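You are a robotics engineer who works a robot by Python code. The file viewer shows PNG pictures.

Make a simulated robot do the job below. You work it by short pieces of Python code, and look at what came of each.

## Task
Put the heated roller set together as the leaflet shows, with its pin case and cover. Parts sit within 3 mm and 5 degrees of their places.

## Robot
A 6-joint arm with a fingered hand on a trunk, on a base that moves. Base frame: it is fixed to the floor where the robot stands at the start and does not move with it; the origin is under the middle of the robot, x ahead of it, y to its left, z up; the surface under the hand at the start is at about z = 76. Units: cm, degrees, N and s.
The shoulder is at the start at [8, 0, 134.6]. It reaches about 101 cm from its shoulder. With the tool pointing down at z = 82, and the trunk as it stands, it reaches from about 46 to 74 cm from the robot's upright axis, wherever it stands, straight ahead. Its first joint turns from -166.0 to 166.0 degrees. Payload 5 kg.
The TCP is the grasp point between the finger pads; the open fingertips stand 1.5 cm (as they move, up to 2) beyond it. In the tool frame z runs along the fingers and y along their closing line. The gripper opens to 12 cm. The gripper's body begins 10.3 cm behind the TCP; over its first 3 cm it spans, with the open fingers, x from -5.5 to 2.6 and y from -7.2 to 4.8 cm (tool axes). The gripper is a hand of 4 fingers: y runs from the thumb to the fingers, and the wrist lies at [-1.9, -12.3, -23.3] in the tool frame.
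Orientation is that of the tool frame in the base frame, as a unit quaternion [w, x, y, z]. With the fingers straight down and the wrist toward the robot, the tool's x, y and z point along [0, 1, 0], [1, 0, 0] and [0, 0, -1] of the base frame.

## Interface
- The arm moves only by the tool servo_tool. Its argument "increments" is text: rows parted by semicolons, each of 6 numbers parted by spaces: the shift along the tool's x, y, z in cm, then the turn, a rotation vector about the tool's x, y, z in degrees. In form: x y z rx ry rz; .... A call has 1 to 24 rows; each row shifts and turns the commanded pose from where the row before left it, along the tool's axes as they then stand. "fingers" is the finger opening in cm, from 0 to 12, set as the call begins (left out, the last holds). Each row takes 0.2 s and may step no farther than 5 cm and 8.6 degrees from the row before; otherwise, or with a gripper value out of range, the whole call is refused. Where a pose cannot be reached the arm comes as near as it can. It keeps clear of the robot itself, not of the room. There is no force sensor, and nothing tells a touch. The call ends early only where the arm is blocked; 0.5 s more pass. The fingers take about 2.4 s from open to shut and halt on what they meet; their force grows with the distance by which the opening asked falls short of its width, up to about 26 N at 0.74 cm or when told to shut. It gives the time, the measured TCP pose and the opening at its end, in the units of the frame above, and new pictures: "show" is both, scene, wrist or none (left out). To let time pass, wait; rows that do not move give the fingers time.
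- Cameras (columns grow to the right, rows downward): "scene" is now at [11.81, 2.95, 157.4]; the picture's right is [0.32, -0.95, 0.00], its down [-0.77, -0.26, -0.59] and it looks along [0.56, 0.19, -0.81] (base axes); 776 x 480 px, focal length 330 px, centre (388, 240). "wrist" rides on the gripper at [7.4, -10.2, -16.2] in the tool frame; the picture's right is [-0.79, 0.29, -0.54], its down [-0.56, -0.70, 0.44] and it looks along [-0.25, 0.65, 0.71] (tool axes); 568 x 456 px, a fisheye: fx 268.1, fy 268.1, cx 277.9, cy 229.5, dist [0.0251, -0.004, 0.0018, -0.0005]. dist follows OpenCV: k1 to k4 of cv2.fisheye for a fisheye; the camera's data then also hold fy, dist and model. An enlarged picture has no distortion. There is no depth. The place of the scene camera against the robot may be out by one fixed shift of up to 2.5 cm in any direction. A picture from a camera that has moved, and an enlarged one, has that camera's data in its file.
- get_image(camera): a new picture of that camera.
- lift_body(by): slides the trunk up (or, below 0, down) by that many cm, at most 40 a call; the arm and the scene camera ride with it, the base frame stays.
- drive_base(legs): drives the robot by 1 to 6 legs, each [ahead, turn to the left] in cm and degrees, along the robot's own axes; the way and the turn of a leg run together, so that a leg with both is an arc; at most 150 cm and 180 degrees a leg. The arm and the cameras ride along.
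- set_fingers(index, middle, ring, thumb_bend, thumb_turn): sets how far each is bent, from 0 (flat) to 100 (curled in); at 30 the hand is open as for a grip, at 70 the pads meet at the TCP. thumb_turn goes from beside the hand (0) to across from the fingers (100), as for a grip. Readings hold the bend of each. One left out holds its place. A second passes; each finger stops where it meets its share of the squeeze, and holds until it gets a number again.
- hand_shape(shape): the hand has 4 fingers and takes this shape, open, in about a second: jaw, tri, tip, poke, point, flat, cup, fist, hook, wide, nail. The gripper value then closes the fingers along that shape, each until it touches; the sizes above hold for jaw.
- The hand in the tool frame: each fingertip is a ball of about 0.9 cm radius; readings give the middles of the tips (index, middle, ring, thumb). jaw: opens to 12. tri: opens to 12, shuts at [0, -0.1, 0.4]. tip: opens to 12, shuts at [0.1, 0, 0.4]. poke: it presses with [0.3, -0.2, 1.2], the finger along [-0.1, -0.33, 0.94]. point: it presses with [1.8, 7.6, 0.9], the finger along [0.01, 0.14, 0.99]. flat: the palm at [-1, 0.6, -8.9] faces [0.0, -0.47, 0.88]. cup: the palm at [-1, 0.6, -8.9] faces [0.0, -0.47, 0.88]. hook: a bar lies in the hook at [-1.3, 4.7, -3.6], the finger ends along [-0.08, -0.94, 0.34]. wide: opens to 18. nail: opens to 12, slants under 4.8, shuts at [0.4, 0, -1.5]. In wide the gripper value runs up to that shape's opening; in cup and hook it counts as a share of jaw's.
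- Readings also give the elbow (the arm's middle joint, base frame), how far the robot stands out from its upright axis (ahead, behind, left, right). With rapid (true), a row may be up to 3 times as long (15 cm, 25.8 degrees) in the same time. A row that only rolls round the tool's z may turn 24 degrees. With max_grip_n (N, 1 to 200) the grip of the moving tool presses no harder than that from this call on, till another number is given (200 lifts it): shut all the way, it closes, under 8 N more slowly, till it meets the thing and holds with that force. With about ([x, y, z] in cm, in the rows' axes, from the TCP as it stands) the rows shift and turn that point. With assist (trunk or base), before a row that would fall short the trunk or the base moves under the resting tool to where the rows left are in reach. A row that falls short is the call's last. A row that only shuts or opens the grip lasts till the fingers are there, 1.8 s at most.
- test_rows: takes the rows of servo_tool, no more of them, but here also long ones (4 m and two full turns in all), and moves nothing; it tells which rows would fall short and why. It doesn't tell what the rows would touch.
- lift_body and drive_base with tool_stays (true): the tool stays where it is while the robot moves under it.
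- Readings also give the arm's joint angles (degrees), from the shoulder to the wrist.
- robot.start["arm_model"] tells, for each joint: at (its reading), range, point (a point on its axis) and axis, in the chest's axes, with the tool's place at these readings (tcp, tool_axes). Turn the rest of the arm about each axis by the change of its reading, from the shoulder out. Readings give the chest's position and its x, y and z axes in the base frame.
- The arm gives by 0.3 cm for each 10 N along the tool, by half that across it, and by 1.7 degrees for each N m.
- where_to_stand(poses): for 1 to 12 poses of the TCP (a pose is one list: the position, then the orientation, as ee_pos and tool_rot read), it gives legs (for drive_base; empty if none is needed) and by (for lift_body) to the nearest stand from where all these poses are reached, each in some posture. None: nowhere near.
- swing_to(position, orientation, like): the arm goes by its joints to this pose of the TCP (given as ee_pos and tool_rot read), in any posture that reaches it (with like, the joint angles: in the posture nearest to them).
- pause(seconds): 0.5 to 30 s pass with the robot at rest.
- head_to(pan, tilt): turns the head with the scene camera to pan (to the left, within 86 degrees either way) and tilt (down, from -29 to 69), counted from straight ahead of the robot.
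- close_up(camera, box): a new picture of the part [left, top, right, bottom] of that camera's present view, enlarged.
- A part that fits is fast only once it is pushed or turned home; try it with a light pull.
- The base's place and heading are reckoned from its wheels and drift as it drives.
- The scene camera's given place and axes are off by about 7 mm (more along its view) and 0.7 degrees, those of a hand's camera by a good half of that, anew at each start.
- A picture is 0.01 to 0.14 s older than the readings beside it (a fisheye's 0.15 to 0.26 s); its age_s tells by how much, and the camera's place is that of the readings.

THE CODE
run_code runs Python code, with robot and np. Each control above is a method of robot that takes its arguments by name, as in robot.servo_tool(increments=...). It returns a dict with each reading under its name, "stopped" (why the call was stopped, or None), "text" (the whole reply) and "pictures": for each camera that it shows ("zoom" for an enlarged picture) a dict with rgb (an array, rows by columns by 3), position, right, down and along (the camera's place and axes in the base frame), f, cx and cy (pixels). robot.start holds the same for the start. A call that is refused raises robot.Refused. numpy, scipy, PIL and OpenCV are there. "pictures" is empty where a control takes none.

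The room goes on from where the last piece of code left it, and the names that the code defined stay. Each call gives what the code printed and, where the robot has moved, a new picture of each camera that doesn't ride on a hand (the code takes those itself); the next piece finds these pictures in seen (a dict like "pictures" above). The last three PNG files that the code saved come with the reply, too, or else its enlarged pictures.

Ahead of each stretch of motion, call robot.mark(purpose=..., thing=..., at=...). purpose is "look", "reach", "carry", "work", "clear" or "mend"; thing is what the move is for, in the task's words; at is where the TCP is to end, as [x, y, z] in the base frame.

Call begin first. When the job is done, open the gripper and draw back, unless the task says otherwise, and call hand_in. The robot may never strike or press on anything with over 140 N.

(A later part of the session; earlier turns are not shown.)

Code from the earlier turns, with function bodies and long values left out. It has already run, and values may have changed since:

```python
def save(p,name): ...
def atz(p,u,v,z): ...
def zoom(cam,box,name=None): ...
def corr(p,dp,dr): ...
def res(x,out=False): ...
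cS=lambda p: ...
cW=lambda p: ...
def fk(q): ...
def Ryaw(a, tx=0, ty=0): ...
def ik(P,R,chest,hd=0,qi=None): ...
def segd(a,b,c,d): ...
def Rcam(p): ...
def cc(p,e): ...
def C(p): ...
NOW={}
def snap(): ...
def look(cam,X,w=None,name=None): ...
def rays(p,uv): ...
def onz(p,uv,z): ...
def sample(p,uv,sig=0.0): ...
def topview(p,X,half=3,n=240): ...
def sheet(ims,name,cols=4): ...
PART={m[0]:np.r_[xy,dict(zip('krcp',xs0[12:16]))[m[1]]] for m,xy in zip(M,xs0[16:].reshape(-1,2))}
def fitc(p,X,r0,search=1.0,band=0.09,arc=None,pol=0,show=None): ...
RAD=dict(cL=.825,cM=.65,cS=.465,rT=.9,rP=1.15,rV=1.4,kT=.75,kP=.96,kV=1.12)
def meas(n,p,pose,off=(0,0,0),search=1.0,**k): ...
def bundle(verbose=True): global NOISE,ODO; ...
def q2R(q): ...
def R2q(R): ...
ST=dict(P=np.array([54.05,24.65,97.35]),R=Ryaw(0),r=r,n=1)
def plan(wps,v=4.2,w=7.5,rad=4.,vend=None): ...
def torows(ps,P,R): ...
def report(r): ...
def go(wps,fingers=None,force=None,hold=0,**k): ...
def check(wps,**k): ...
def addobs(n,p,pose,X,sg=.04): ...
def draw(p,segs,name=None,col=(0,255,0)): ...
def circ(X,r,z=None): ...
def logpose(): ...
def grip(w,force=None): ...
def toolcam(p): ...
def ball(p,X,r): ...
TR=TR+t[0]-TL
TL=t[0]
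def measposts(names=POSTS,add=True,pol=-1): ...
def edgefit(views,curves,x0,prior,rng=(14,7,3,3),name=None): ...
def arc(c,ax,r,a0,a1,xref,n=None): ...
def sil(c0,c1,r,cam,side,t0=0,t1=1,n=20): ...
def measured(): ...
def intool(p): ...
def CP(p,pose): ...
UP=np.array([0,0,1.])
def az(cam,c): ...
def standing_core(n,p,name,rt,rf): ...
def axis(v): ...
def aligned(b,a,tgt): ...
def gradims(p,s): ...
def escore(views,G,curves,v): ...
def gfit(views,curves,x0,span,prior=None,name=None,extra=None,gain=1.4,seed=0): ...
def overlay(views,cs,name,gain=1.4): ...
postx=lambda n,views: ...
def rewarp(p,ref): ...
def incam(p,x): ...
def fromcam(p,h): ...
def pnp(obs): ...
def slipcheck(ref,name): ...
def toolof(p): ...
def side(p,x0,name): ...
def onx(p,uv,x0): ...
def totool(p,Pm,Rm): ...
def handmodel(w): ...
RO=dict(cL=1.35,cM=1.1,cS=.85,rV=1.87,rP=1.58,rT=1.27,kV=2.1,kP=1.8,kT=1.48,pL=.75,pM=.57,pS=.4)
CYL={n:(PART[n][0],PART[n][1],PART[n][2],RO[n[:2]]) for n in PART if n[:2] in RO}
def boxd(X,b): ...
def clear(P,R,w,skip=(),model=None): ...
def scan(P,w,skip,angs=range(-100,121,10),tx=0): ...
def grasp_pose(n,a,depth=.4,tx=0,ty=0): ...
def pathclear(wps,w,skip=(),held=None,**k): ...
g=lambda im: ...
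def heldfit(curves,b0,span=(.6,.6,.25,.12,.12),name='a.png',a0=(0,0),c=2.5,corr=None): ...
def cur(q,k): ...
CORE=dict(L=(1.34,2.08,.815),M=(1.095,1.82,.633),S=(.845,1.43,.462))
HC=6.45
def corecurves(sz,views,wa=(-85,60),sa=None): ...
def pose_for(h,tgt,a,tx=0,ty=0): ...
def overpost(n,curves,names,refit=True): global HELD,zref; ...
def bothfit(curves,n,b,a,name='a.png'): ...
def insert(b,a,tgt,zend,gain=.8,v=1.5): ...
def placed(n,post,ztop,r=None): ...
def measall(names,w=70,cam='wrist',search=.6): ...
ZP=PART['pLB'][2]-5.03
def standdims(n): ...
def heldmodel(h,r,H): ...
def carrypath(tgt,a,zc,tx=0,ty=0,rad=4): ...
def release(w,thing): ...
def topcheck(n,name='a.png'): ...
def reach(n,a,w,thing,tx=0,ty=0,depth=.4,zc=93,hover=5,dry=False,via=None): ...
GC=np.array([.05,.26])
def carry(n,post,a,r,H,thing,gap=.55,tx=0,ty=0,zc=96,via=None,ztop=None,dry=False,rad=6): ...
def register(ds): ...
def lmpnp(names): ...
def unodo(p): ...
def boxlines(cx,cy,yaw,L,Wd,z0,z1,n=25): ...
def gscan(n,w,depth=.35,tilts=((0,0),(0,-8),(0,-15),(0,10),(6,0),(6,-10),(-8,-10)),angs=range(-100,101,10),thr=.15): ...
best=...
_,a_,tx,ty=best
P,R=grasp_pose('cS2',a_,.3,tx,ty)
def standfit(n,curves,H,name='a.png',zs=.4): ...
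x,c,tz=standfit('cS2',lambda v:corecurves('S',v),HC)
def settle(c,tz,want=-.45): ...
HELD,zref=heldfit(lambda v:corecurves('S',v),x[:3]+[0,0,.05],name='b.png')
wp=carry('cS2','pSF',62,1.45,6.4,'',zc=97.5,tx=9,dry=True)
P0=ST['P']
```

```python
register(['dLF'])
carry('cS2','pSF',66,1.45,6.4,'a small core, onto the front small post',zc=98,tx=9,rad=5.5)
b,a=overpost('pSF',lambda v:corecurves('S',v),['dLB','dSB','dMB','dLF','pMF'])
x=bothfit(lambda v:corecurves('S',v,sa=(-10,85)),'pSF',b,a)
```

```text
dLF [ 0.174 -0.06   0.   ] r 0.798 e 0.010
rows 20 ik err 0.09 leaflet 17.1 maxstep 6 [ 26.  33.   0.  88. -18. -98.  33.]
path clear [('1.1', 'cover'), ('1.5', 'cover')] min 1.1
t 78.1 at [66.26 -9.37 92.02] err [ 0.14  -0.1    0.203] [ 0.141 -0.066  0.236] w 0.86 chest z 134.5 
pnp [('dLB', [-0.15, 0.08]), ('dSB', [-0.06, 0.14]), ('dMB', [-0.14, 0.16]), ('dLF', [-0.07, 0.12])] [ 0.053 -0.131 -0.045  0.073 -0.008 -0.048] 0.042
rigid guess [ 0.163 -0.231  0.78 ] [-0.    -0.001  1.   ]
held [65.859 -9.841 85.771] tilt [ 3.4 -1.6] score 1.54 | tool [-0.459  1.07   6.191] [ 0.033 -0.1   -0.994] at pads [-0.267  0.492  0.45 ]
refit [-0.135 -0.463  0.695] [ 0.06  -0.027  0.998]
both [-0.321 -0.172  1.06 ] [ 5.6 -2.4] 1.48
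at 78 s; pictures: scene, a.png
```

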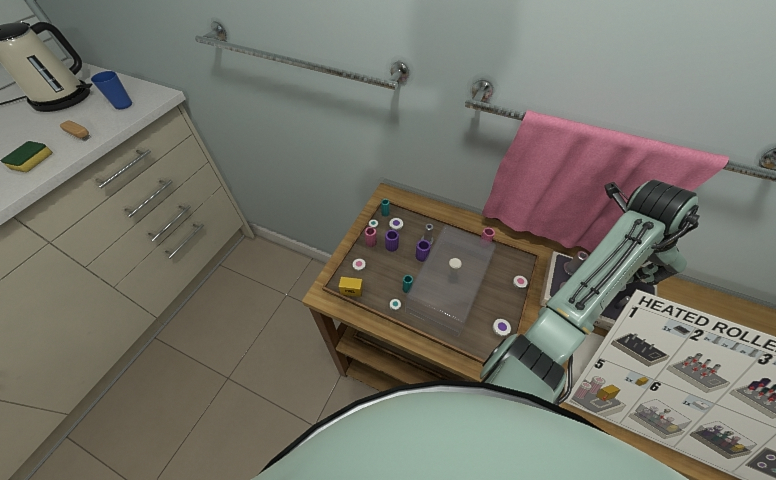

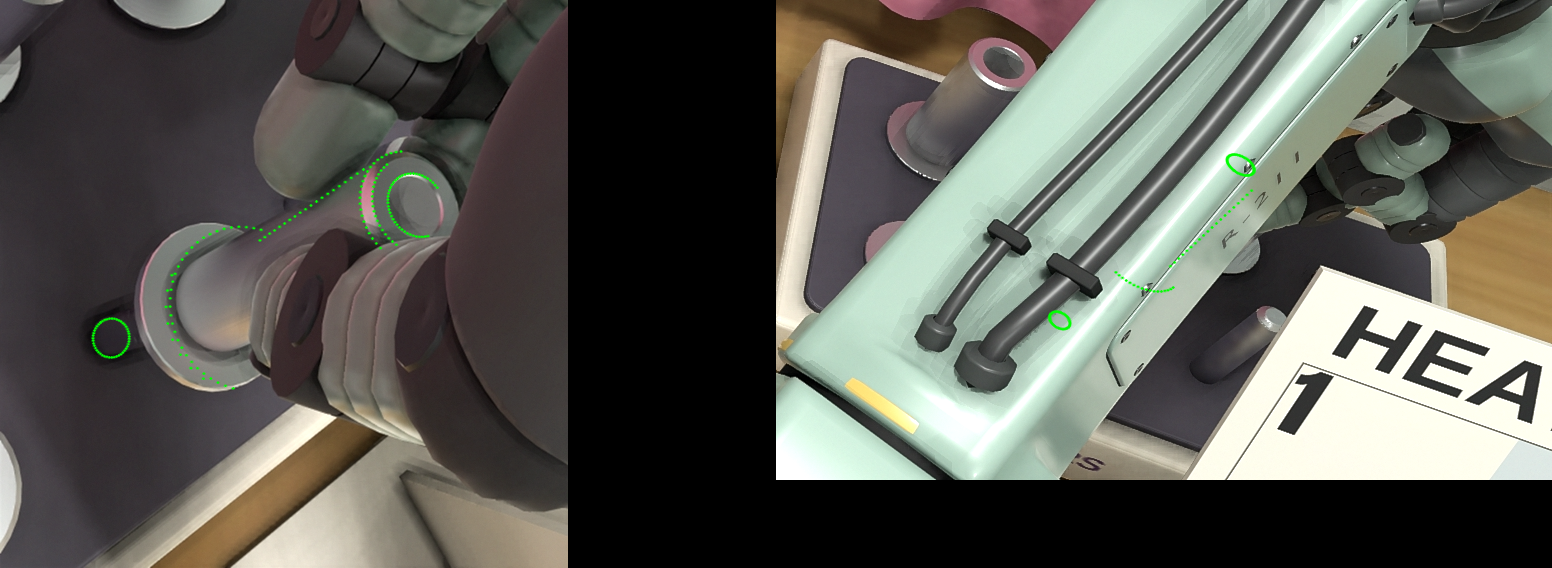

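```python
b0=PART['pSF']+[.2,.2,.75]
HELD,zref=heldfit(lambda v:corecurves('S',v),b0,span=(.8,.8,.3,.14,.14),a0=(0,-.07),corr=ST['n']);b,a=fromcam(CP(NOW['wrist'],ST['n']),HELD);print(b-PART['pSF'],a,ST['r']['fingertips'])
```

```text
held [66.078 -9.103 86.056] tilt [ 2.  -6.7] score 2.01 | tool [0.04  0.451 5.991] [-0.026 -0.03  -0.999] at pads [-0.106  0.282  0.45 ]
[0.084 0.275 0.98 ] [ 0.034 -0.115  0.993] [[1.1, 1.0, 0.39], [-1.17, 1.26, 0.3], [-3.3, -0.51, -7.71], [0.05, -1.41, 0.29]]
at 78 s; pictures: a.png
```

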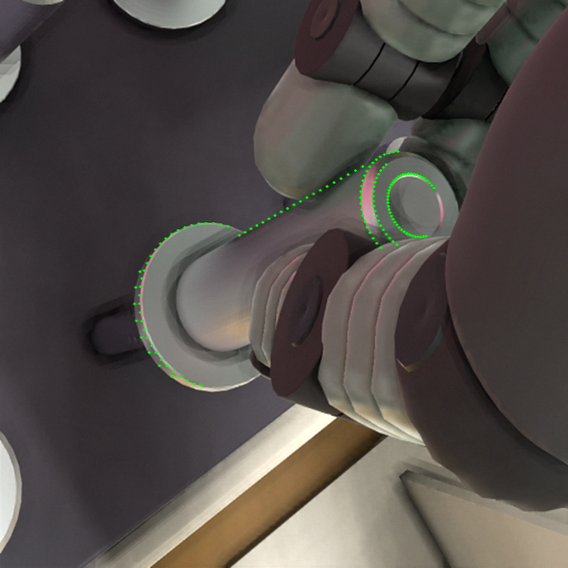

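```python
P,R=aligned(b,a,PART['pSF']+[0,0,.45]);go([(P,R)],v=2,w=4);snap()
b,a=overpost('pSF',lambda v:corecurves('S',v),['dLB','dSB','dMB','dLF','pMF'])
v=[CP(zref,ST['n'])];overlay(v,lambda k:[c for c,_ in corecurves('S',v)(np.r_[b,a[:2]/a[2]],0)]+postx('pSF',v)(0),'a.png',1.8);z=look('scene',b,name='b.png')
```

```text
t 79.4 at [65.8  -8.94 91.48] err [-0.038 -0.061  0.214] [-0.125  0.108  0.055] w 0.86 chest z 134.5 
pnp [('dLB', [-0.11, 0.1]), ('dSB', [-0.0, 0.09]), ('dMB', [-0.11, 0.07]), ('dLF', [-0.07, 0.14])] [ 0.021 -0.102  0.098  0.036 -0.03  -0.043] 0.071
rigid guess [-0.132  0.082  0.38 ] [ 0. -0.  1.]
held [65.848 -9.268 85.501] tilt [ 0.2 -0. ] score 2.02 | tool [0.038 0.418 5.947] [-0.024 -0.03  -0.999] at pads [-0.094  0.255  0.45 ]
refit [-0.146  0.11   0.425] [ 0.003 -0.     1.   ]
at 79 s; pictures: scene, a.png, b.png
```

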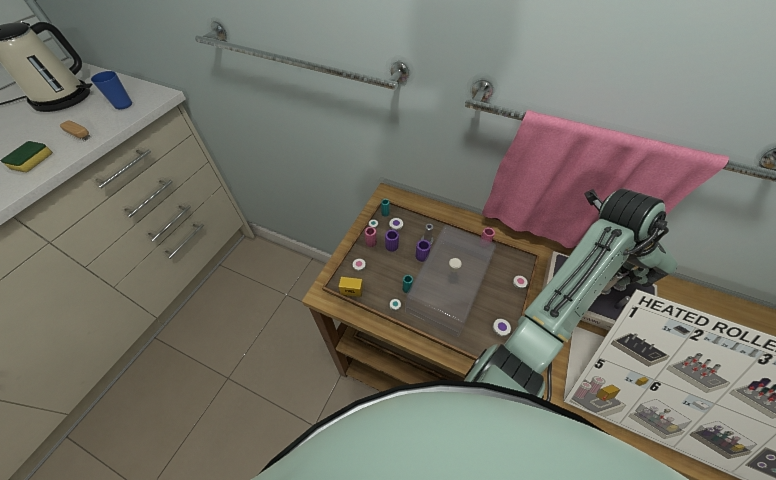

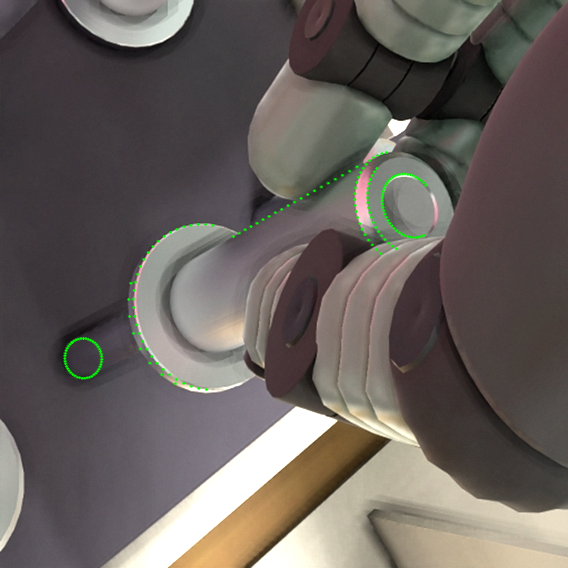

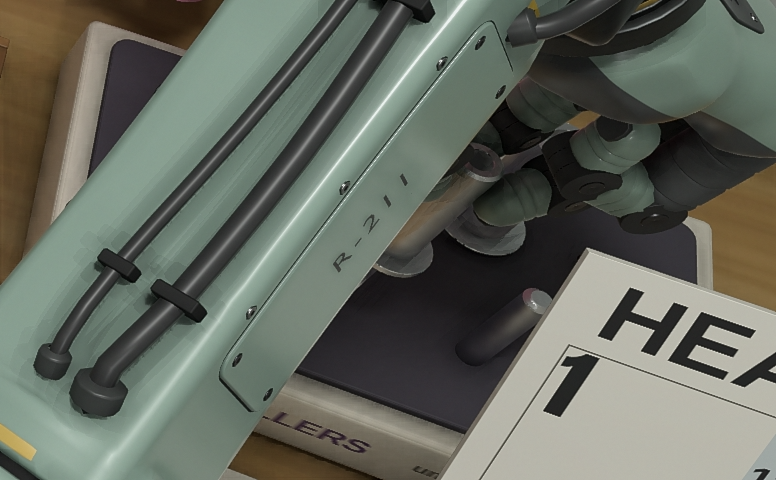

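```python
insert(b,a,PART['pSF'],ZP-.05,gain=.7);z=slipcheck(zref,'a.png')
CYL['cS2']=(*PART['pSF'][:2],ZP+6.42,.85)
gscan('cM1',3.0,depth=.45,tilts=((0,0),(0,-6),(0,-10),(3,-6)),angs=range(-40,51,10))
print('MF',[(aa,clear(np.r_[PART['pMF'][:2],86.0],Ryaw(aa),2.6,('pMF',))) for aa in(65,75,85,95,105)])
for aa in(75,85,95):
    q,e,pts=ik(np.r_[PART['pMF'][:2],86.0],Ryaw(aa),np.array(ST['r']['chest position']));print(aa,q.round(0),e.round(2),segd(pts[3],pts[5],TL,TR))
```

```text
t 81.3 at [65.75 -9.11 86.15] err [-0.174 -0.155  0.389] [0.015 0.18  0.052] w 0.94 chest z 134.51 
cM1 0 0 -30:0.3 cover | -20:0.8 rV2 | -10:0.6 rV2 | 0:0.5 rV2 | 10:0.3 cover
cM1 0 -6 -30:0.6 cover | -20:0.7 rV2 | -10:0.6 rV2 | 0:0.5 rV2 | 10:0.6 rV2 | 20:0.4 cover | 30:0.2 cover | 40:0.2 cover
cM1 0 -10 -40:0.2 cover | -30:0.7 cover | -20:0.7 rV2 | -10:0.5 rV2 | 0:0.5 rV2 | 10:0.6 rV2 | 20:0.7 cover | 30:0.4 cover | 40:0.4 cover
cM1 3 -6 -40:0.2 cover | -30:0.7 cover | -20:0.8 rV2 | -10:0.7 rV2 | 0:0.6 rV2 | 10:0.7 rV2 | 20:0.3 cover
MF [(65, (np.float64(0.360022361084126), 'leaf')), (75, (np.float64(1.1174283762264725), 'leaf')), (85, (np.float64(0.8989227304435832), 'cS2')), (95, (np.float64(0.8066089592981505), 'cS2')), (105, (np.float64(0.8958217056472655), 'cS2'))]
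75 [ 28.  30.   0.  81. -26. -84.  43.] 0.0 10.976600707863666
85 [ 27.  32.   0.  77. -31. -88.  54.] 0.0 11.594047916337276
95 [ 25.  35.   0.  72. -34. -92.  64.] 0.0 12.196292998169287
at 81 s; pictures: scene, a.png
```

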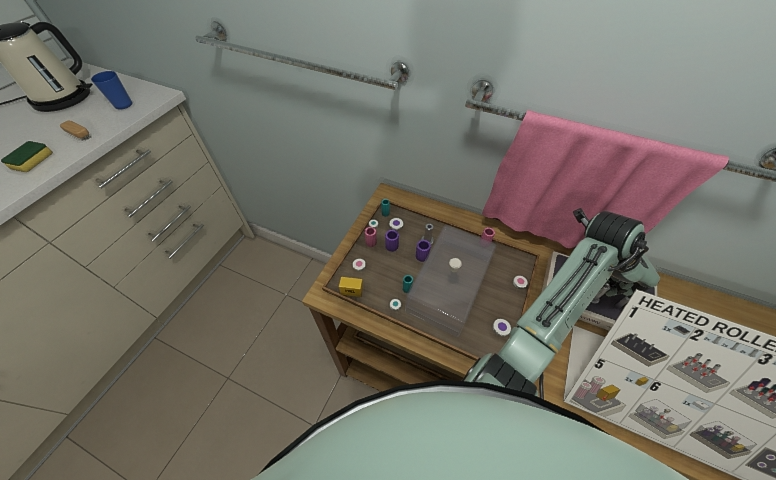

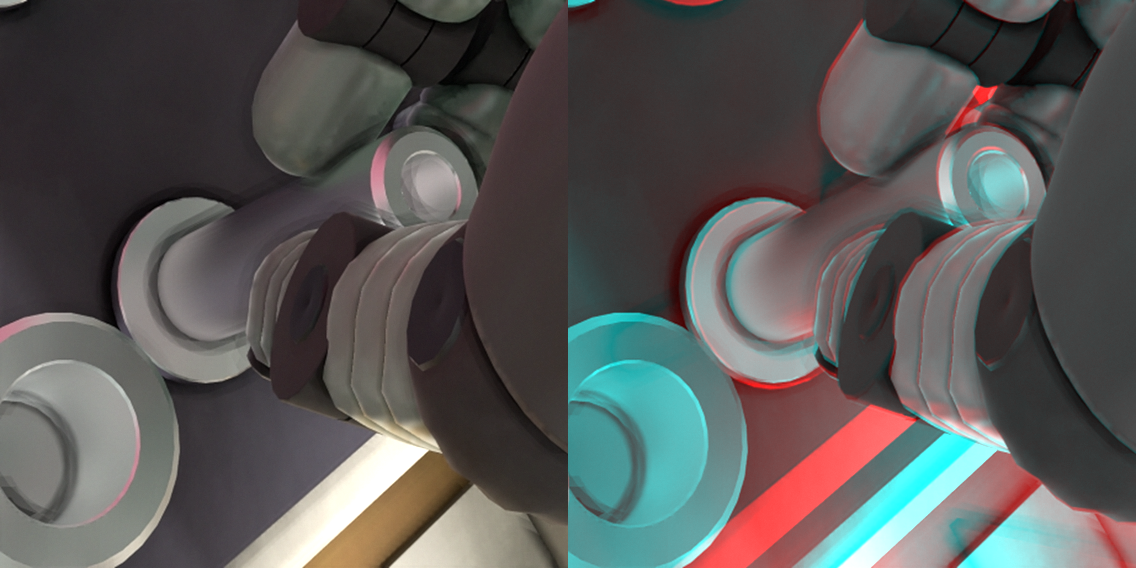

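```python
release(1.9,'the small core on its post')
def reach(n,a,w,thing,tx=0,ty=0,depth=.45,zc=93,hover=4,dry=False,via=None,rad=5):
    P,R=grasp_pose(n,a,depth,tx,ty);P0=ST['P'].copy()
    wp=[(np.r_[P0[:2],zc],ST['R'])]+(via or [])+[(np.r_[P[:2],max(zc-1,P[2]+hover+2)],R),(P+[0,0,hover],R)]
    print('at grasp',clear(P,R,w,(n,)));check(wp,rad=rad);pathclear(wp,ST['r']['gripper_width'],(n,),rad=rad)
    if dry:return
    robot.mark(purpose='reach',thing=thing,at=list(P));go(wp,rad=rad);snap()
    z=look('wrist',PART[n],w=70 if n[0]=='c' else 85);X,rr,e,im=fitc(C(z),PART[n],RAD[n[:2]],.8,pol=0 if n[0]=='c' else 1);Pt,Rt=toolof(z)
    d=(X-PART[n])-(Pt-ST['P']);d[2]=0;print('hover: part',X-PART[n],'hand',Pt-ST['P'],'r %.3f e %.3f'%(rr,e))
    if e>.03 or np.linalg.norm(d)>.8 or abs(rr/RAD[n[:2]]-1)>.07:
        overlay([C(z)],lambda k:[circ(X,rr)],'a.png');raise RuntimeError('hover check')
    go([(P+d*.6,R)],fingers=w,v=2.2);snap()
reach('cM1',-20,3.0,'the medium core behind the purple roller',ty=-3)
x,c,tz=standfit('cM1',lambda v:corecurves('M',v),HC)
```

```text
t 82.8 at [65.82 -8.88 85.86] err [-0.104  0.075  0.099] [0.103 0.316 0.051] w 2.0 chest z 134.5 
tips [[1.1, 1.69, 0.39], [-1.14, 1.87, 0.44], [-3.26, -0.68, -6.97], [0.02, -1.89, 0.29]]
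at grasp (np.float64(0.7659881146861827), 'rV2')
rows 17 ik err 0.00 leaflet 15.0 maxstep 6 [ -8.  22.   0.  94.   5. -79. -13.]
path clear [('0.1', 'cS2')] min 0.1
t 86.7 at [72.36 34.41 86.37] err [-0.072 -0.22  -0.026] [0.03  0.042 0.043] w 2.03 chest z 134.5 
hover: part [-0.091  0.138  0.   ] hand [ 0.149 -0.119 -0.046] r 0.633 e 0.016
t 87.8 at [72.34 34.77 82.58] err [ 0.053 -0.014  0.184] [0.03  0.042 0.043] w 3.07 chest z 134.5 
stand [-0.015  0.021 -0.398] score 2.14 axis at pads [0.066 0.244 0.45 ] top z -0.02
at 88 s; pictures: scene, a.png
```

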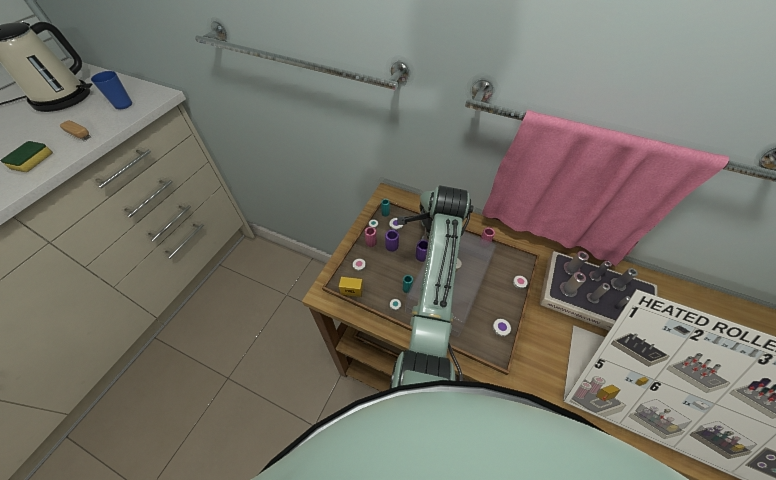

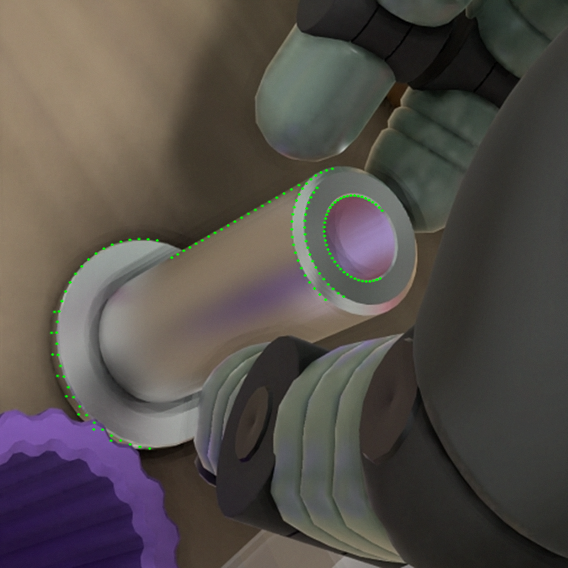

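```python
settle(c,tz,-.42)
grip(0,force=12);snap()
HELD,zref=heldfit(lambda v:corecurves('M',v),x[:3]+[0,0,.2],span=(.6,.6,.4,.1,.1),name='b.png')
register(['dSF'])
wp=carry('cM1','pMF',82,1.85,6.4,'',zc=97,dry=True,rad=5)
```

```text
t 88.4 at [72.27 34.7  82.07] err [ 0.003 -0.093  0.071] [0.03  0.042 0.043] w 3.07 chest z 134.5 
t 89.7 at [72.28 34.72 82.09] err [ 0.013 -0.073  0.091] [0.03  0.042 0.043] w 1.59 chest z 134.5 
tips [[1.11, 1.57, 0.47], [-1.13, 1.52, 0.45], [-3.28, -0.87, -6.46], [-0.01, -2.02, 0.37]]
held [72.75  34.804 76.094] tilt [ 0.5 -0.2] score 1.98 | tool [0.311 0.299 6.   ] [-0.06   0.009 -0.998] at pads [-0.021  0.35   0.45 ]
dSF [ 0.065 -0.04   0.   ] r 0.454 e 0.009
rows 21 ik err 0.00 leaflet 15.8 maxstep 6 [ 26.  35.   0.  82. -32. -95.  46.]
path clear [] min 1.6
at 90 s; pictures: scene, b.png
```

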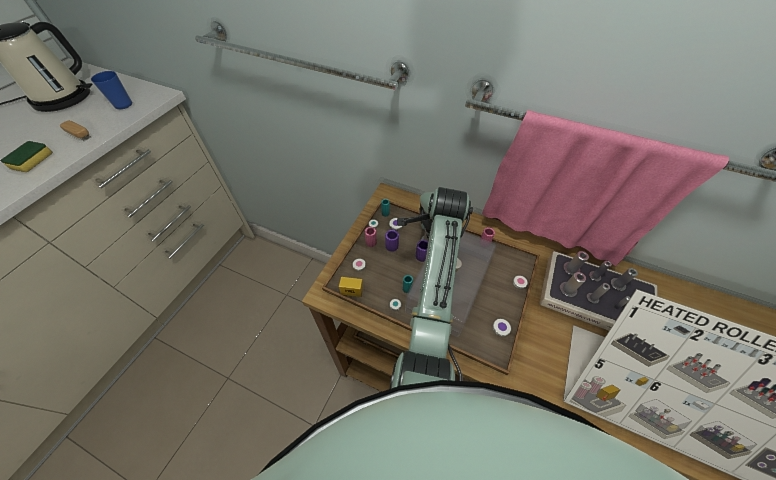

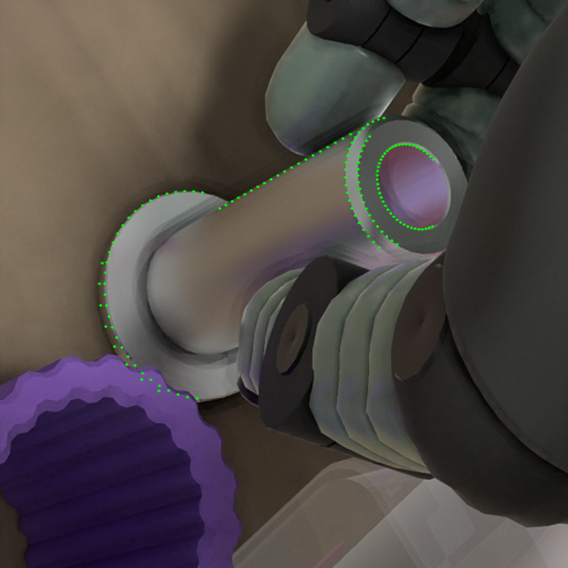

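```python
def overpost(n,curves,names,name='a.png',ztop=None,span=(.6,.6,.25,.1,.1)):
    global HELD,zref
    T_=PART[n] if ztop is None else np.r_[PART[n][:2],ztop]
    lmpnp(names);b,a=fromcam(CP(NOW['wrist'],ST['n']),HELD);print('rigid guess',b-T_,a)
    HELD,zref=heldfit(curves,b,span=span,a0=a[:2],corr=ST['n'],name=name);b,a=fromcam(CP(NOW['wrist'],ST['n']),HELD);print('refit',b-T_,a)
    return b,a
carry('cM1','pMF',84,1.85,6.4,'a medium core, onto the front medium post',zc=97,rad=5)
b,a=overpost('pMF',lambda v:corecurves('M',v),['dLB','dSB','dMB','dLF','dSF'])
v=[CP(zref,ST['n'])];overlay(v,lambda k:[c for c,_ in corecurves('M',v)(np.r_[b,a[:2]/a[2]],0)]+postx('pMF',v)(0),'a.png',1.8);z=look('scene',b+[0,0,5],w=200,name='b.png');save(NOW['wrist'],'c.png')
```

```text
rows 22 ik err 0.00 leaflet 15.8 maxstep 6 [ 25.  35.   0.  81. -33. -96.  48.]
path clear [] min 1.6
t 94.6 at [ 65.49 -14.44  91.78] err [-0.015  0.19   0.149] [ 0.24   0.06  -0.042] w 1.22 chest z 134.5 
pnp [('dLB', [-0.14, 0.05]), ('dMB', [-0.15, 0.12]), ('dLF', [-0.07, 0.1]), ('dSF', [-0.18, 0.09])] [-0.025 -0.133 -0.03   0.119 -0.064 -0.032] 0.058
rigid guess [0.137 0.074 0.64 ] [ 0.001 -0.003  1.   ]
held [ 65.65  -14.865  85.956] tilt [ 1.7 -0.3] score 2.06 | tool [0.32  0.255 5.759] [-0.031  0.015 -0.999] at pads [0.157 0.335 0.45 ]
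refit [0.156 0.122 0.88 ] [ 0.03  -0.006  1.   ]
at 95 s; pictures: scene, a.png, b.png, c.png
```

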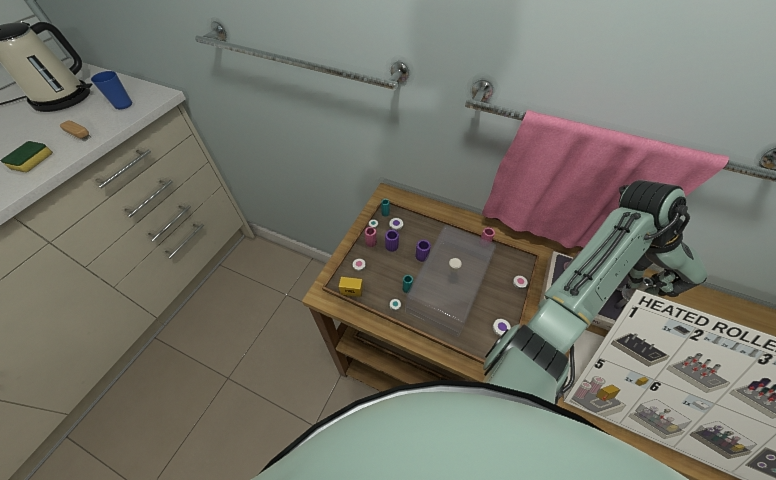

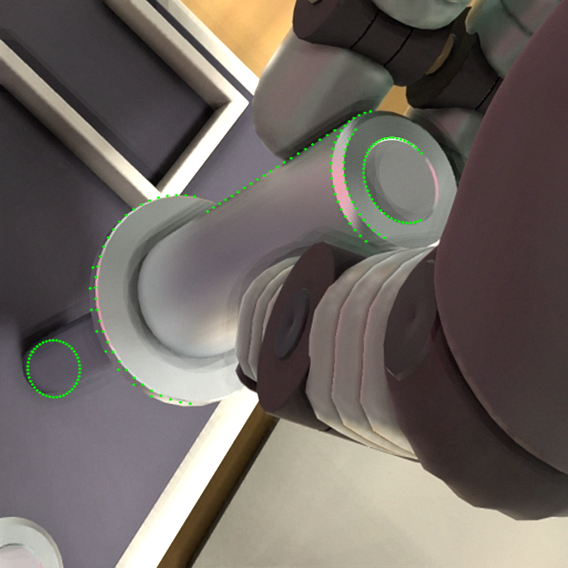

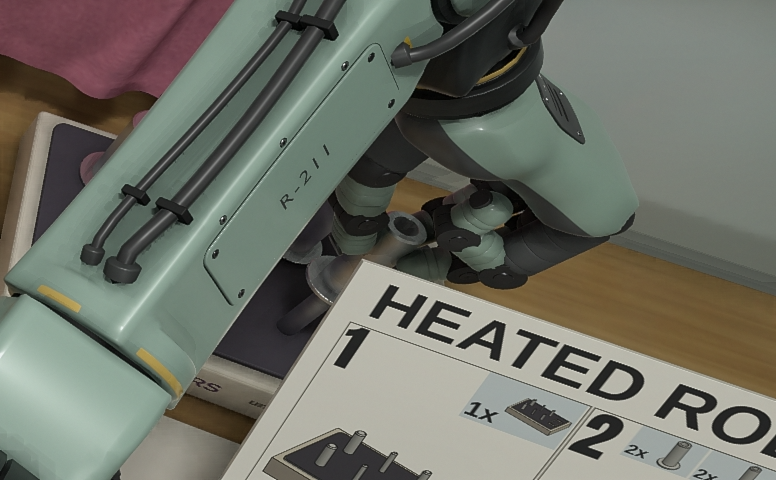

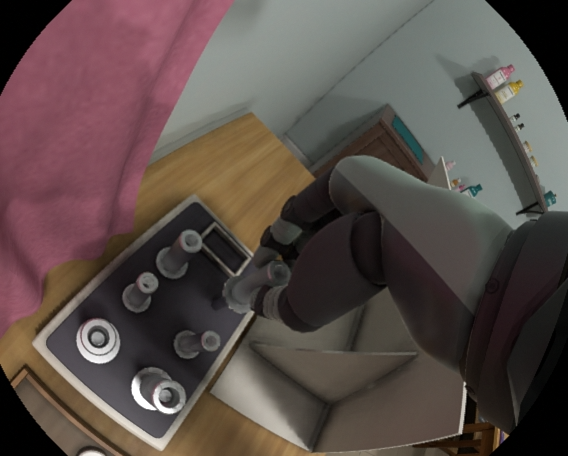

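```python
Wframe=CP(look('wrist',[69,-21,80.5],w=110,name='b.png'),ST['n']);Wbase=CP(look('wrist',[69,-10,80],w=300),ST['n'])
b[2]-=.1
insert(b,a,PART['pMF'],ZP-.05,gain=.8);z=slipcheck(zref,'a.png')
```

```text
t 96.9 at [ 65.42 -14.7   85.93] err [ 0.215 -0.006  0.167] [0.198 0.067 0.214] w 1.31 chest z 134.5
at 97 s; pictures: scene, b.png, a.png
```

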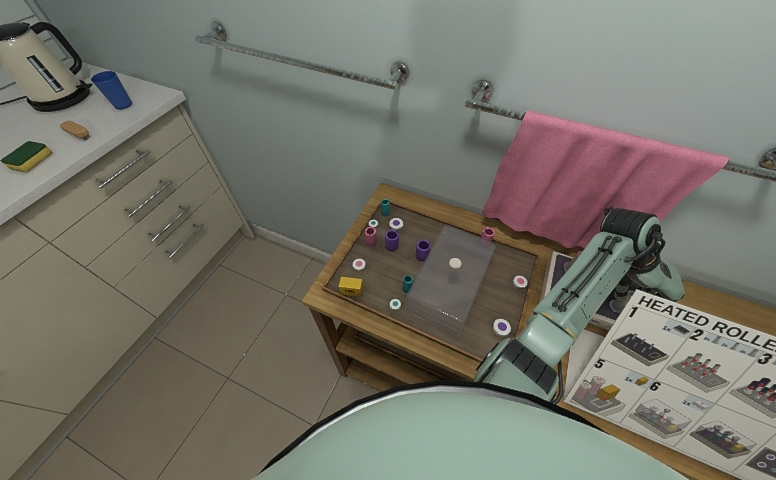

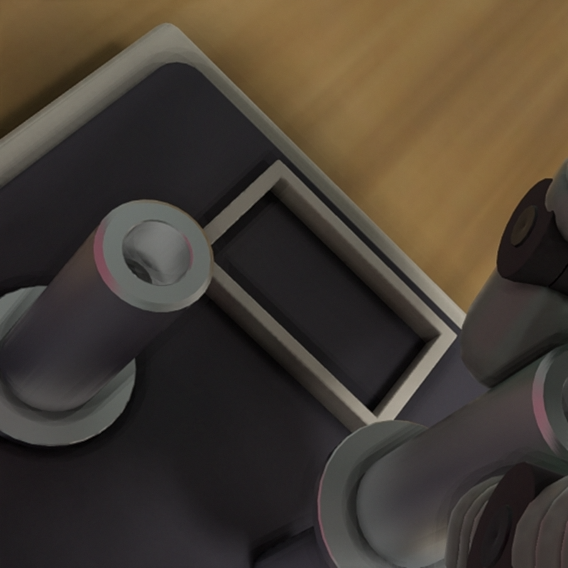

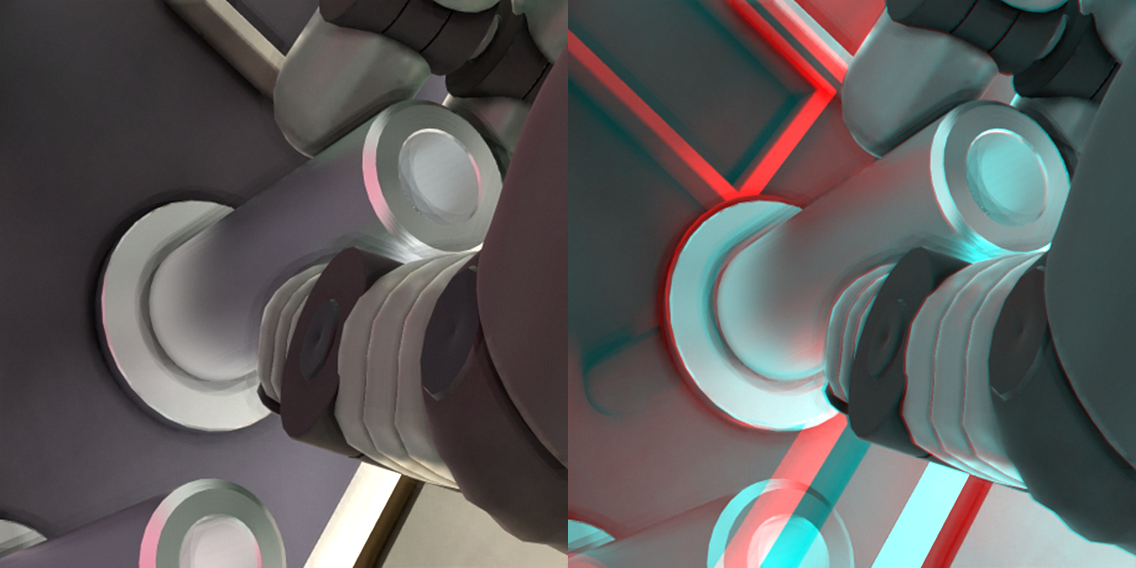

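```python
placed('cM1','pMF',ZP+6.42);release(2.6,'the medium core on its post')
for n in list(CYL):
    if n[0]=='p':del CYL[n]
SEAT=dict(MB='cM2',LB='cL2',SB='cS1',LF='cL1',SF='cS2',MF='cM1')
for n in ['rV1','rV2','rP1','rP2','rT1','rT2']:gscan(n,2*RO[n[:2]]+.7,depth=.6,tilts=((0,0),(0,-10)),thr=.4)
def placescan(s,r,ztop,w,depth=.6,angs=range(20,116,10),thr=.3,ty=0):
    o=[];ch=np.array(ST['r']['chest position'])
    for a_ in angs:
        R=Ryaw(a_,0,ty)
        for up in np.arange(0,4,.25):
            P=np.r_[PART['p'+s][:2],ztop-depth-.45+up]-R@np.r_[GC,.45];c,k=clear(P,R,w,(SEAT[s],'r'+s))
            if c>thr:o.append('%d:+%.2f'%(a_,up));break
    print(s,' | '.join(o))
for s,t in dict(LB='rV',LF='rV',SB='rT',SF='rT',MB='rP',MF='rP').items():placescan(s,RO[t],ZP+5.6,2*RO[t]+.1)
```

```text
t 98.3 at [ 65.5  -14.59  85.82] err [0.295 0.104 0.057] [0.084 0.061 0.215] w 2.67 chest z 134.5 
tips [[1.13, 2.3, 0.55], [-1.19, 2.28, 0.49], [-3.22, -0.81, -6.68], [-0.01, -2.45, 0.3]]
rV1 0 0 -50:0.9 rP1 | -40:1.6 rP1 | -30:2.2 rP1 | -20:2.7 rP1 | -10:3.2 rP1 | 0:3.5 kV1 | 10:3.5 kV1 | 20:3.2 rP1 | 30:2.5 rP1 | 40:1.8 rP1 | 50:1.2 rP1 | 60:0.6 rP1
rV1 0 -10 -50:0.6 rP1 | -40:1.5 rP1 | -30:2.2 rP1 | -20:2.7 rP1 | -10:3.3 rP1 | 0:3.3 kV1 | 10:3.3 kV1 | 20:2.9 rP1 | 30:2.2 rP1 | 40:1.5 rP1 | 50:0.9 rP1
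rV2 0 0 
rV2 0 -10 
rP1 0 0 -70:0.5 rV1 | -60:1.1 rV1 | -50:1.7 rV1 | -40:2.4 rV1 | -30:2.7 rV1 | -20:2.5 rV1 | -10:2.2 rV1 | 0:1.9 rV1 | 10:1.6 rV1 | 20:1.5 rV1 | 30:0.9 rV1
rP1 0 -10 -70:0.7 rV1 | -60:1.3 rV1 | -50:1.9 rV1 | -40:2.5 rV1 | -30:3.0 rV1 | -20:3.3 rV1 | -10:3.0 rV1 | 0:2.6 rV1 | 10:2.1 rV1 | 20:1.6 rV1 | 30:1.1 rV1
rP2 0 0 80:0.7 towel | 90:1.1 cover | 100:0.8 cover
rP2 0 -10 -90:0.5 towel
rT1 0 0 -70:2.7 kV1 | -60:2.7 kV1 | -50:2.7 kV1 | -40:2.7 kV1 | -30:2.8 kV1 | -20:3.0 kV1 | -10:3.2 kV1 | 0:3.1 kT1 | 10:3.0 kT1 | 20:2.9 kT1 | 30:2.9 kT1 | 40:3.0 kT1 | 50:3.1 kV1
rT1 0 -10 -90:2.9 kV1 | -80:2.8 kV1 | -70:2.7 kV1 | -60:2.7 kV1 | -50:2.7 kV1 | -40:2.7 kV1 | -30:2.8 kV1 | -20:3.0 kV1 | -10:3.2 kV1 | 0:3.1 kT1 | 10:3.0 kT1 | 20:2.9 kT1 | 30:2.9 kT1
rT2 0 0 
rT2 0 -10 
LB 60:+0.00 | 70:+2.25 | 80:+2.50
LF 20:+1.75 | 30:+1.25 | 40:+0.00 | 50:+0.00 | 60:+0.00 | 70:+2.25 | 80:+2.50 | 90:+2.25 | 100:+2.25 | 110:+2.25
SB 60:+2.00 | 70:+2.50 | 80:+2.50
SF 20:+3.25 | 30:+3.25 | 40:+3.00 | 50:+1.50 | 60:+2.00 | 70:+2.50 | 80:+2.50 | 90:+2.25 | 100:+2.25 | 110:+2.50
MB 50:+0.00 | 60:+0.00 | 70:+0.00 | 80:+0.00
MF 20:+3.50 | 30:+3.50 | 40:+3.25 | 50:+2.75 | 60:+1.75 | 70:+0.50 | 80:+0.00 | 90:+1.00 | 100:+1.00 | 110:+0.00
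at 98 s; pictures: scene
```

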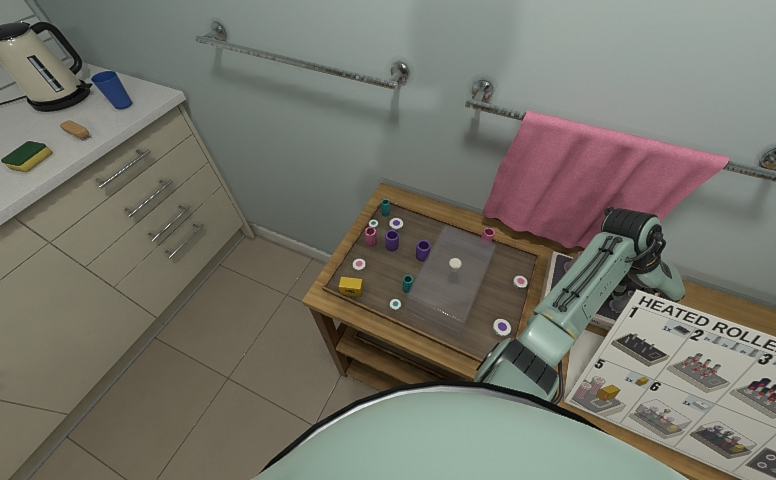

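```python
CY0=dict(CYL);del CYL['rV1']
for n in ['rV2','rT2']:gscan(n,2*RO[n[:2]]+.6,depth=.6,tilts=((0,-15),(0,-20),(0,-25),(0,-30)),thr=.2,angs=range(-40,61,10))
CYL.update(CY0)
for ty in(-15,-22):
    print(ty)
    for s,t in dict(LF='rV',SF='rT').items():placescan(s,RO[t],ZP+5.6,2*RO[t]+.1,ty=ty,angs=range(0,91,10))
```

```text
rV2 0 -15 -10:0.4 cover
rV2 0 -20 -20:0.3 cover | -10:0.8 cover | 0:0.4 cover
rV2 0 -25 -20:0.4 cover | -10:0.9 cover | 0:0.8 cover | 10:0.4 cover
rV2 0 -30 -20:0.4 cover | -10:0.9 cover | 0:1.2 cover | 10:0.8 cover | 20:0.4 cover
rT2 0 -15 
rT2 0 -20 
rT2 0 -25 -10:0.4 cover
rT2 0 -30 -10:0.4 cover | 0:0.5 cover
-15
LF 0:+1.25 | 10:+1.50 | 20:+2.00 | 30:+1.75 | 40:+1.00 | 50:+0.00 | 60:+0.00 | 70:+1.75 | 80:+2.00 | 90:+2.00
SF 0:+3.00 | 10:+1.50 | 20:+1.00 | 30:+1.00 | 40:+0.00 | 50:+0.00 | 60:+0.00 | 70:+2.00 | 80:+2.25 | 90:+2.00
-22
LF 0:+1.25 | 10:+1.75 | 20:+2.25 | 30:+2.00 | 40:+1.50 | 50:+0.00 | 60:+0.00 | 70:+1.50 | 80:+2.00
SF 0:+1.25 | 10:+0.25 | 20:+1.25 | 30:+1.25 | 40:+0.75 | 50:+0.00 | 60:+0.00 | 70:+1.75 | 80:+2.00
at 98 s; pictures: none, as the robot has not moved
```

```python
snap();S=C(NOW['scene'])
RAILS=[(atz(S,466,105,114.3),atz(S,776,175,114.3)),(atz(S,196,39,114.3),atz(S,397,85,114.3))];print(RAILS)
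_clear=clear
def clear(P,R,w,skip=(),model=None):
    c=_clear(P,R,w,skip,model);S_=handmodel(w) if model is None else model;X=P+S_[:,:3]@R.T
    for A,B in RAILS:
        t=np.clip((X-A)@(B-A)/((B-A)@(B-A)),0,1);d=(np.linalg.norm(X-A-t[:,None]*(B-A),axis=1)-S_[:,3]-1.2).min()
        if d<c[0]:c=(d,'rail')
    return c
register(['dMF'][:0])
PART['dMF']=np.r_[PART['pMF'][:2],ZP+6.42]
ROL=dict(V=(1.385,1.87),P=(1.135,1.58),T=(.885,1.27));HR=5.38
def rollcurves(t,views,sa=None):
    ri,ro=ROL[t]
    def cur(v,k):
        p=views[k];cam=p['position'];b=v[:3];a=axis(v);tp=b+a*HR;e=az(cam.copy(),b)
        if p['cam']=='wrist':
            return [(arc(b,a,ro-.04,-80,35,e,30),0),(sil(b,tp,ro-.01,cam,-1,.05,.75,24),0),(arc(tp,a,ro-.05,-120,30,e),0),(arc(tp,a,ri,-170,80,e),0)]
        return [(arc(tp,a,ri,0,360,e),0),(sil(b,tp,ro-.01,cam,1,.05,.7),0)]+([(arc(b,a,ro-.04,sa[0],sa[1],e),0)] if sa else [])
    return cur
reach('rP2',88,4.0,'the pink roller behind the cover',depth=.7,zc=93,dry=True,via=[([71,2,93],Ryaw(84))])
```

```text
[(array([ 83.058,  32.438, 114.3  ]), array([ 79.138, -24.412, 114.3  ])), (array([ 90.866, 110.404, 114.3  ]), array([ 86.023,  49.427, 114.3  ]))]
at grasp (np.float64(1.0971355019962032), 'cover')
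rows 14 ik err 0.00 leaflet 12.8 maxstep 6 [  -7.   43.    0.   56.  -37. -100.   89.]
path clear [('0.2', 'cM1'), ('0.7', 'towel'), ('1.3', 'towel')] min 0.2
at 98 s; pictures: 417_zoom.png
```

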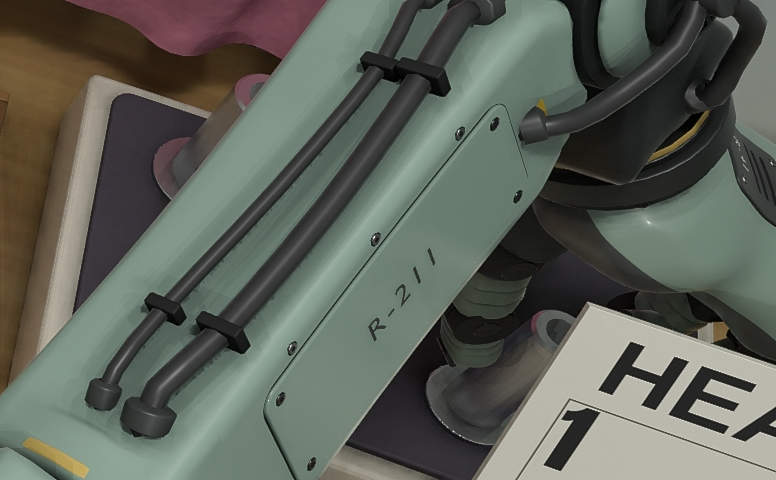

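```python
reach('rP2',88,4.2,'the pink roller behind the cover',depth=.7,zc=92.5,via=[([71,14,92],Ryaw(86))],hover=4.5)
x,c,tz=standfit('rP2',lambda v:rollcurves('P',v),HR);save(NOW['wrist'],'b.png')
```

```text
at grasp (np.float64(1.0971355019962032), 'cover')
rows 14 ik err 0.00 leaflet 12.8 maxstep 10 [  -7.   43.    0.   57.  -38. -101.   88.]
path clear [('0.2', 'cM1')] min 0.2
t 101.6 at [77.06 18.68 85.6 ] err [ 0.073 -0.093 -0.014] [0.    0.    0.177] w 2.63 chest z 134.5 
hover: part [-0.021 -0.087  0.   ] hand [-0.038 -0.15   0.126] r 1.134 e 0.021
t 102.8 at [77.18 18.78 81.21] err [ 0.183 -0.03   0.096] [-0.002  0.115  0.177] w 4.03 chest z 134.5 
stand [ 0.031  0.021 -0.219] score 1.57 axis at pads [-0.103  0.344  0.45 ] top z -0.38
at 103 s; pictures: scene, a.png, b.png
```

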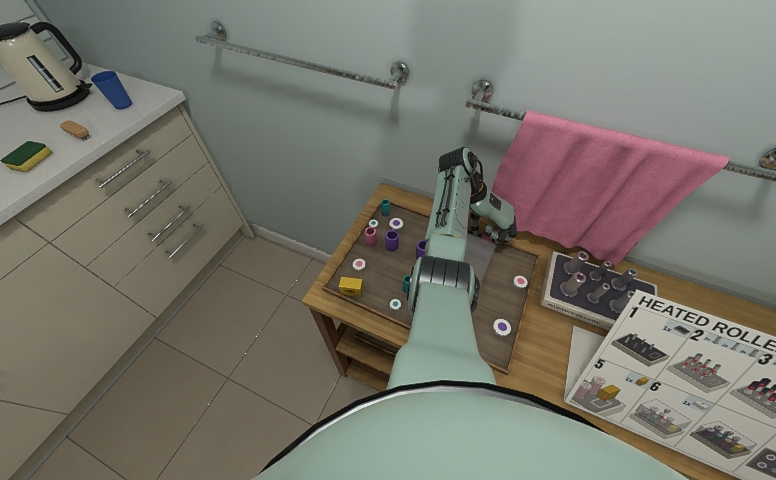

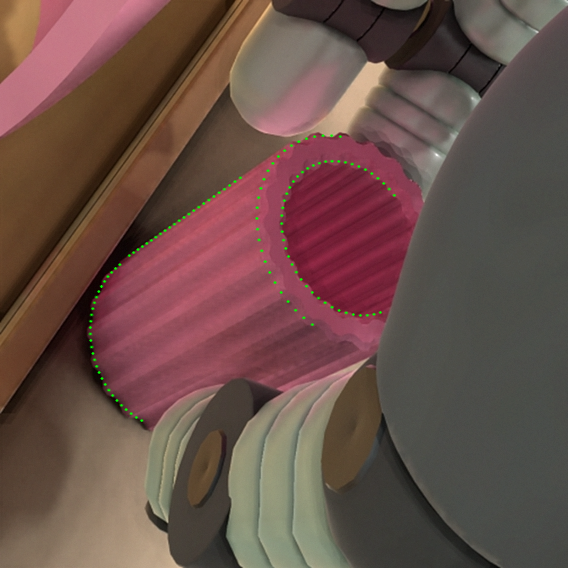

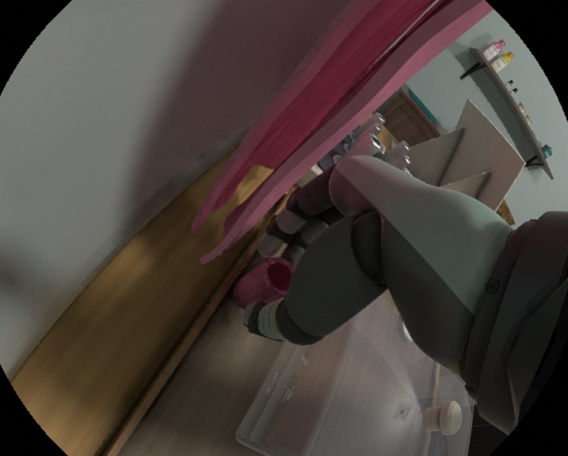

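```python
grip(0,force=10);snap()
HELD,zref=heldfit(lambda v:rollcurves('P',v),x[:3]+[0,0,.1],span=(.5,.5,.3,.1,.1))
zs=look('scene',[69.5,-10,84],name='b.png');register(['dLB','dLF','dSB','dSF','dMB'])
P,R=pose_for(HELD,PART['dMB']+[0,0,.55],70);P0=ST['P'].copy()
wp=[(np.r_[P0[0]-.5,P0[1],92],ST['R']),([70.5,17,94.5],Ryaw(78)),(np.r_[P[0]-.6,P[1],95],R),(P,R)]
check(wp,rad=4);pathclear(wp,2.5,('rP2','cM2'),held=heldmodel(HELD,1.58,HR),rad=4)
```

```text
t 104.1 at [77.17 18.81 81.22] err [ 0.173 -0.     0.106] [0.115 0.002 0.177] w 2.32 chest z 134.5 
tips [[1.17, 1.85, 0.49], [-1.13, 2.08, 0.51], [-3.39, -0.79, -6.82], [0.04, -2.34, 0.39]]
held [77.037 18.838 76.309] tilt [-0.4 -0.1] score 1.45 | tool [-0.126  0.071  4.921] [-0.007  0.003 -1.   ] at pads [-0.159  0.084  0.45 ]
dLB [ 0.08  -0.107  0.   ] r 0.798 e 0.010
dLF [ 0.167 -0.05   0.   ] r 0.798 e 0.011
dSB [ 0.168 -0.08   0.   ] r 0.457 e 0.006
dSF [ 0.054 -0.029  0.   ] r 0.453 e 0.009
dMB [ 0.034 -0.027  0.   ] r 0.618 e 0.009
rows 15 ik err 0.00 leaflet 15.4 maxstep 13 [ 26.  41.   0.  71. -25. -84.  40.]
path clear [] min 1.6
at 104 s; pictures: scene, a.png, b.png
```

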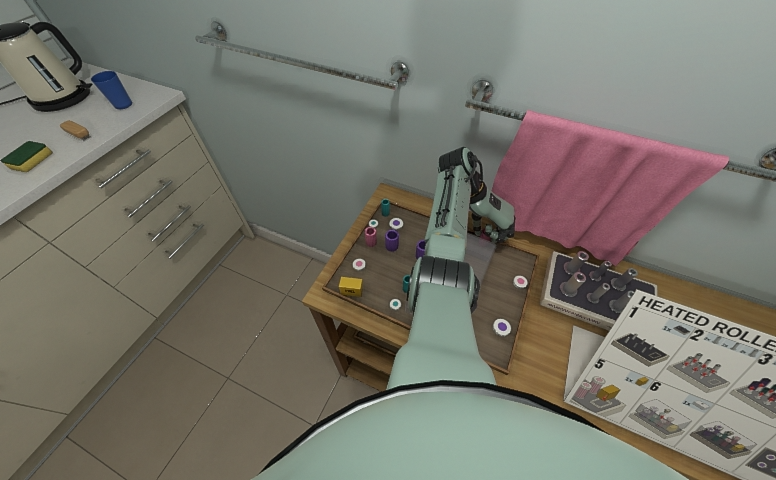

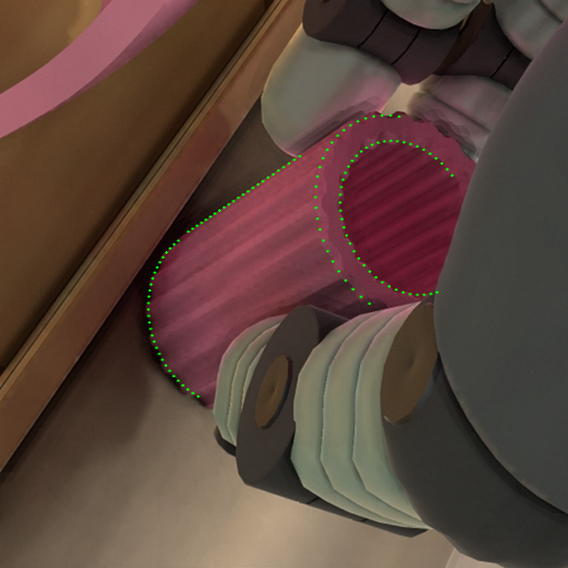

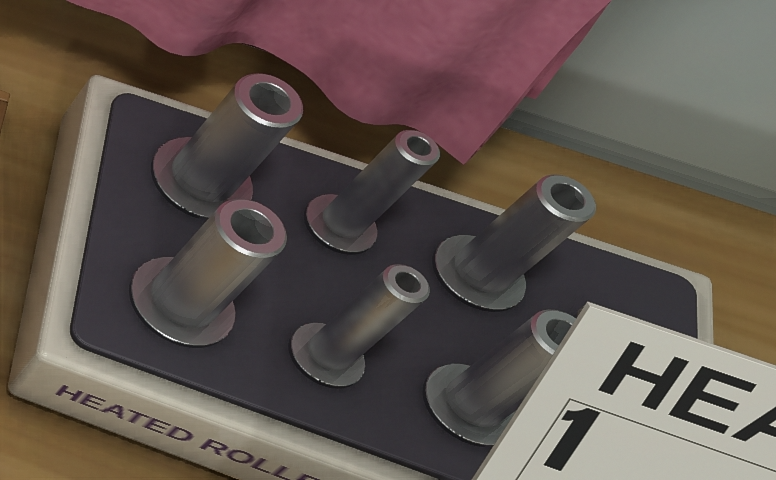

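```python
for s,d in dict(LB=(.03,-.05),MB=(.01,.02),SB=(.12,-.03),LF=(.1,0),SF=(0,0),MF=(0,0)).items():PART['d'+s]=np.r_[PART['p'+s][:2]+d,ZP+6.42]
robot.mark(purpose='carry',thing='a pink roller, onto the back medium core',at=list(P-[0,0,6.7]))
go(wp,rad=4);snap()
DS=['dLB','dSB','dMB','dLF','dSF','dMF']
b,a=overpost('dMB',lambda v:rollcurves('P',v),['dLB','dSB','dLF','dSF'])
def corex(n,views):
    t=PART[n];f=np.r_[t[:2],ZP+.2];rt,rf,_=CORE[n[1]]
    return lambda k:[arc(f,UP,rf,-110,110,az(views[k]['position'].copy(),f)),sil(f,t,rt,views[k]['position'],1,0,.6,10),sil(f,t,rt,views[k]['position'],-1,0,.6,10)]
def bothfit(curves,n,b,a,name='a.png'):
    zs=look('scene',b+[0,0,1.]);v=[CP(zref,ST['n']),C(zs)]
    x,sc=gfit(v,curves(v),np.r_[b,a[:2]],[.4,.4,.4,.04,.04],name=name,extra=corex(n,v));print('both',x[:3]-PART[n],np.degrees(x[3:]).round(1),'%.2f'%sc);return x
x=bothfit(lambda v:rollcurves('P',v,sa=(-20,85)),'dMB',b,a)
```

```text
t 107.8 at [ 72.42 -15.4   91.66] err [-0.019  0.078 -0.276] [ 0.147 -0.138  0.169] w 2.29 chest z 134.5 
pnp [('dLB', [-0.25, 0.07]), ('dSB', [-0.19, 0.05]), ('dSF', [-0.21, -0.01])] [-0.067 -0.122  0.055 -0.01   0.033  0.339] 0.041
rigid guess [0.124 0.026 0.377] [-0.005 -0.002  1.   ]
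held [ 72.628 -15.557  86.997] tilt [-2.  -0.4] score 1.75 | tool [0.057 0.141 4.768] [-0.037 -0.002 -0.999] at pads [-0.104  0.134  0.45 ]
refit [0.32  0.023 0.531] [-0.034 -0.008  0.999]
both [ 0.287 -0.084  0.362] [-1.6 -0.8] 1.67
at 108 s; pictures: scene, a.png
```

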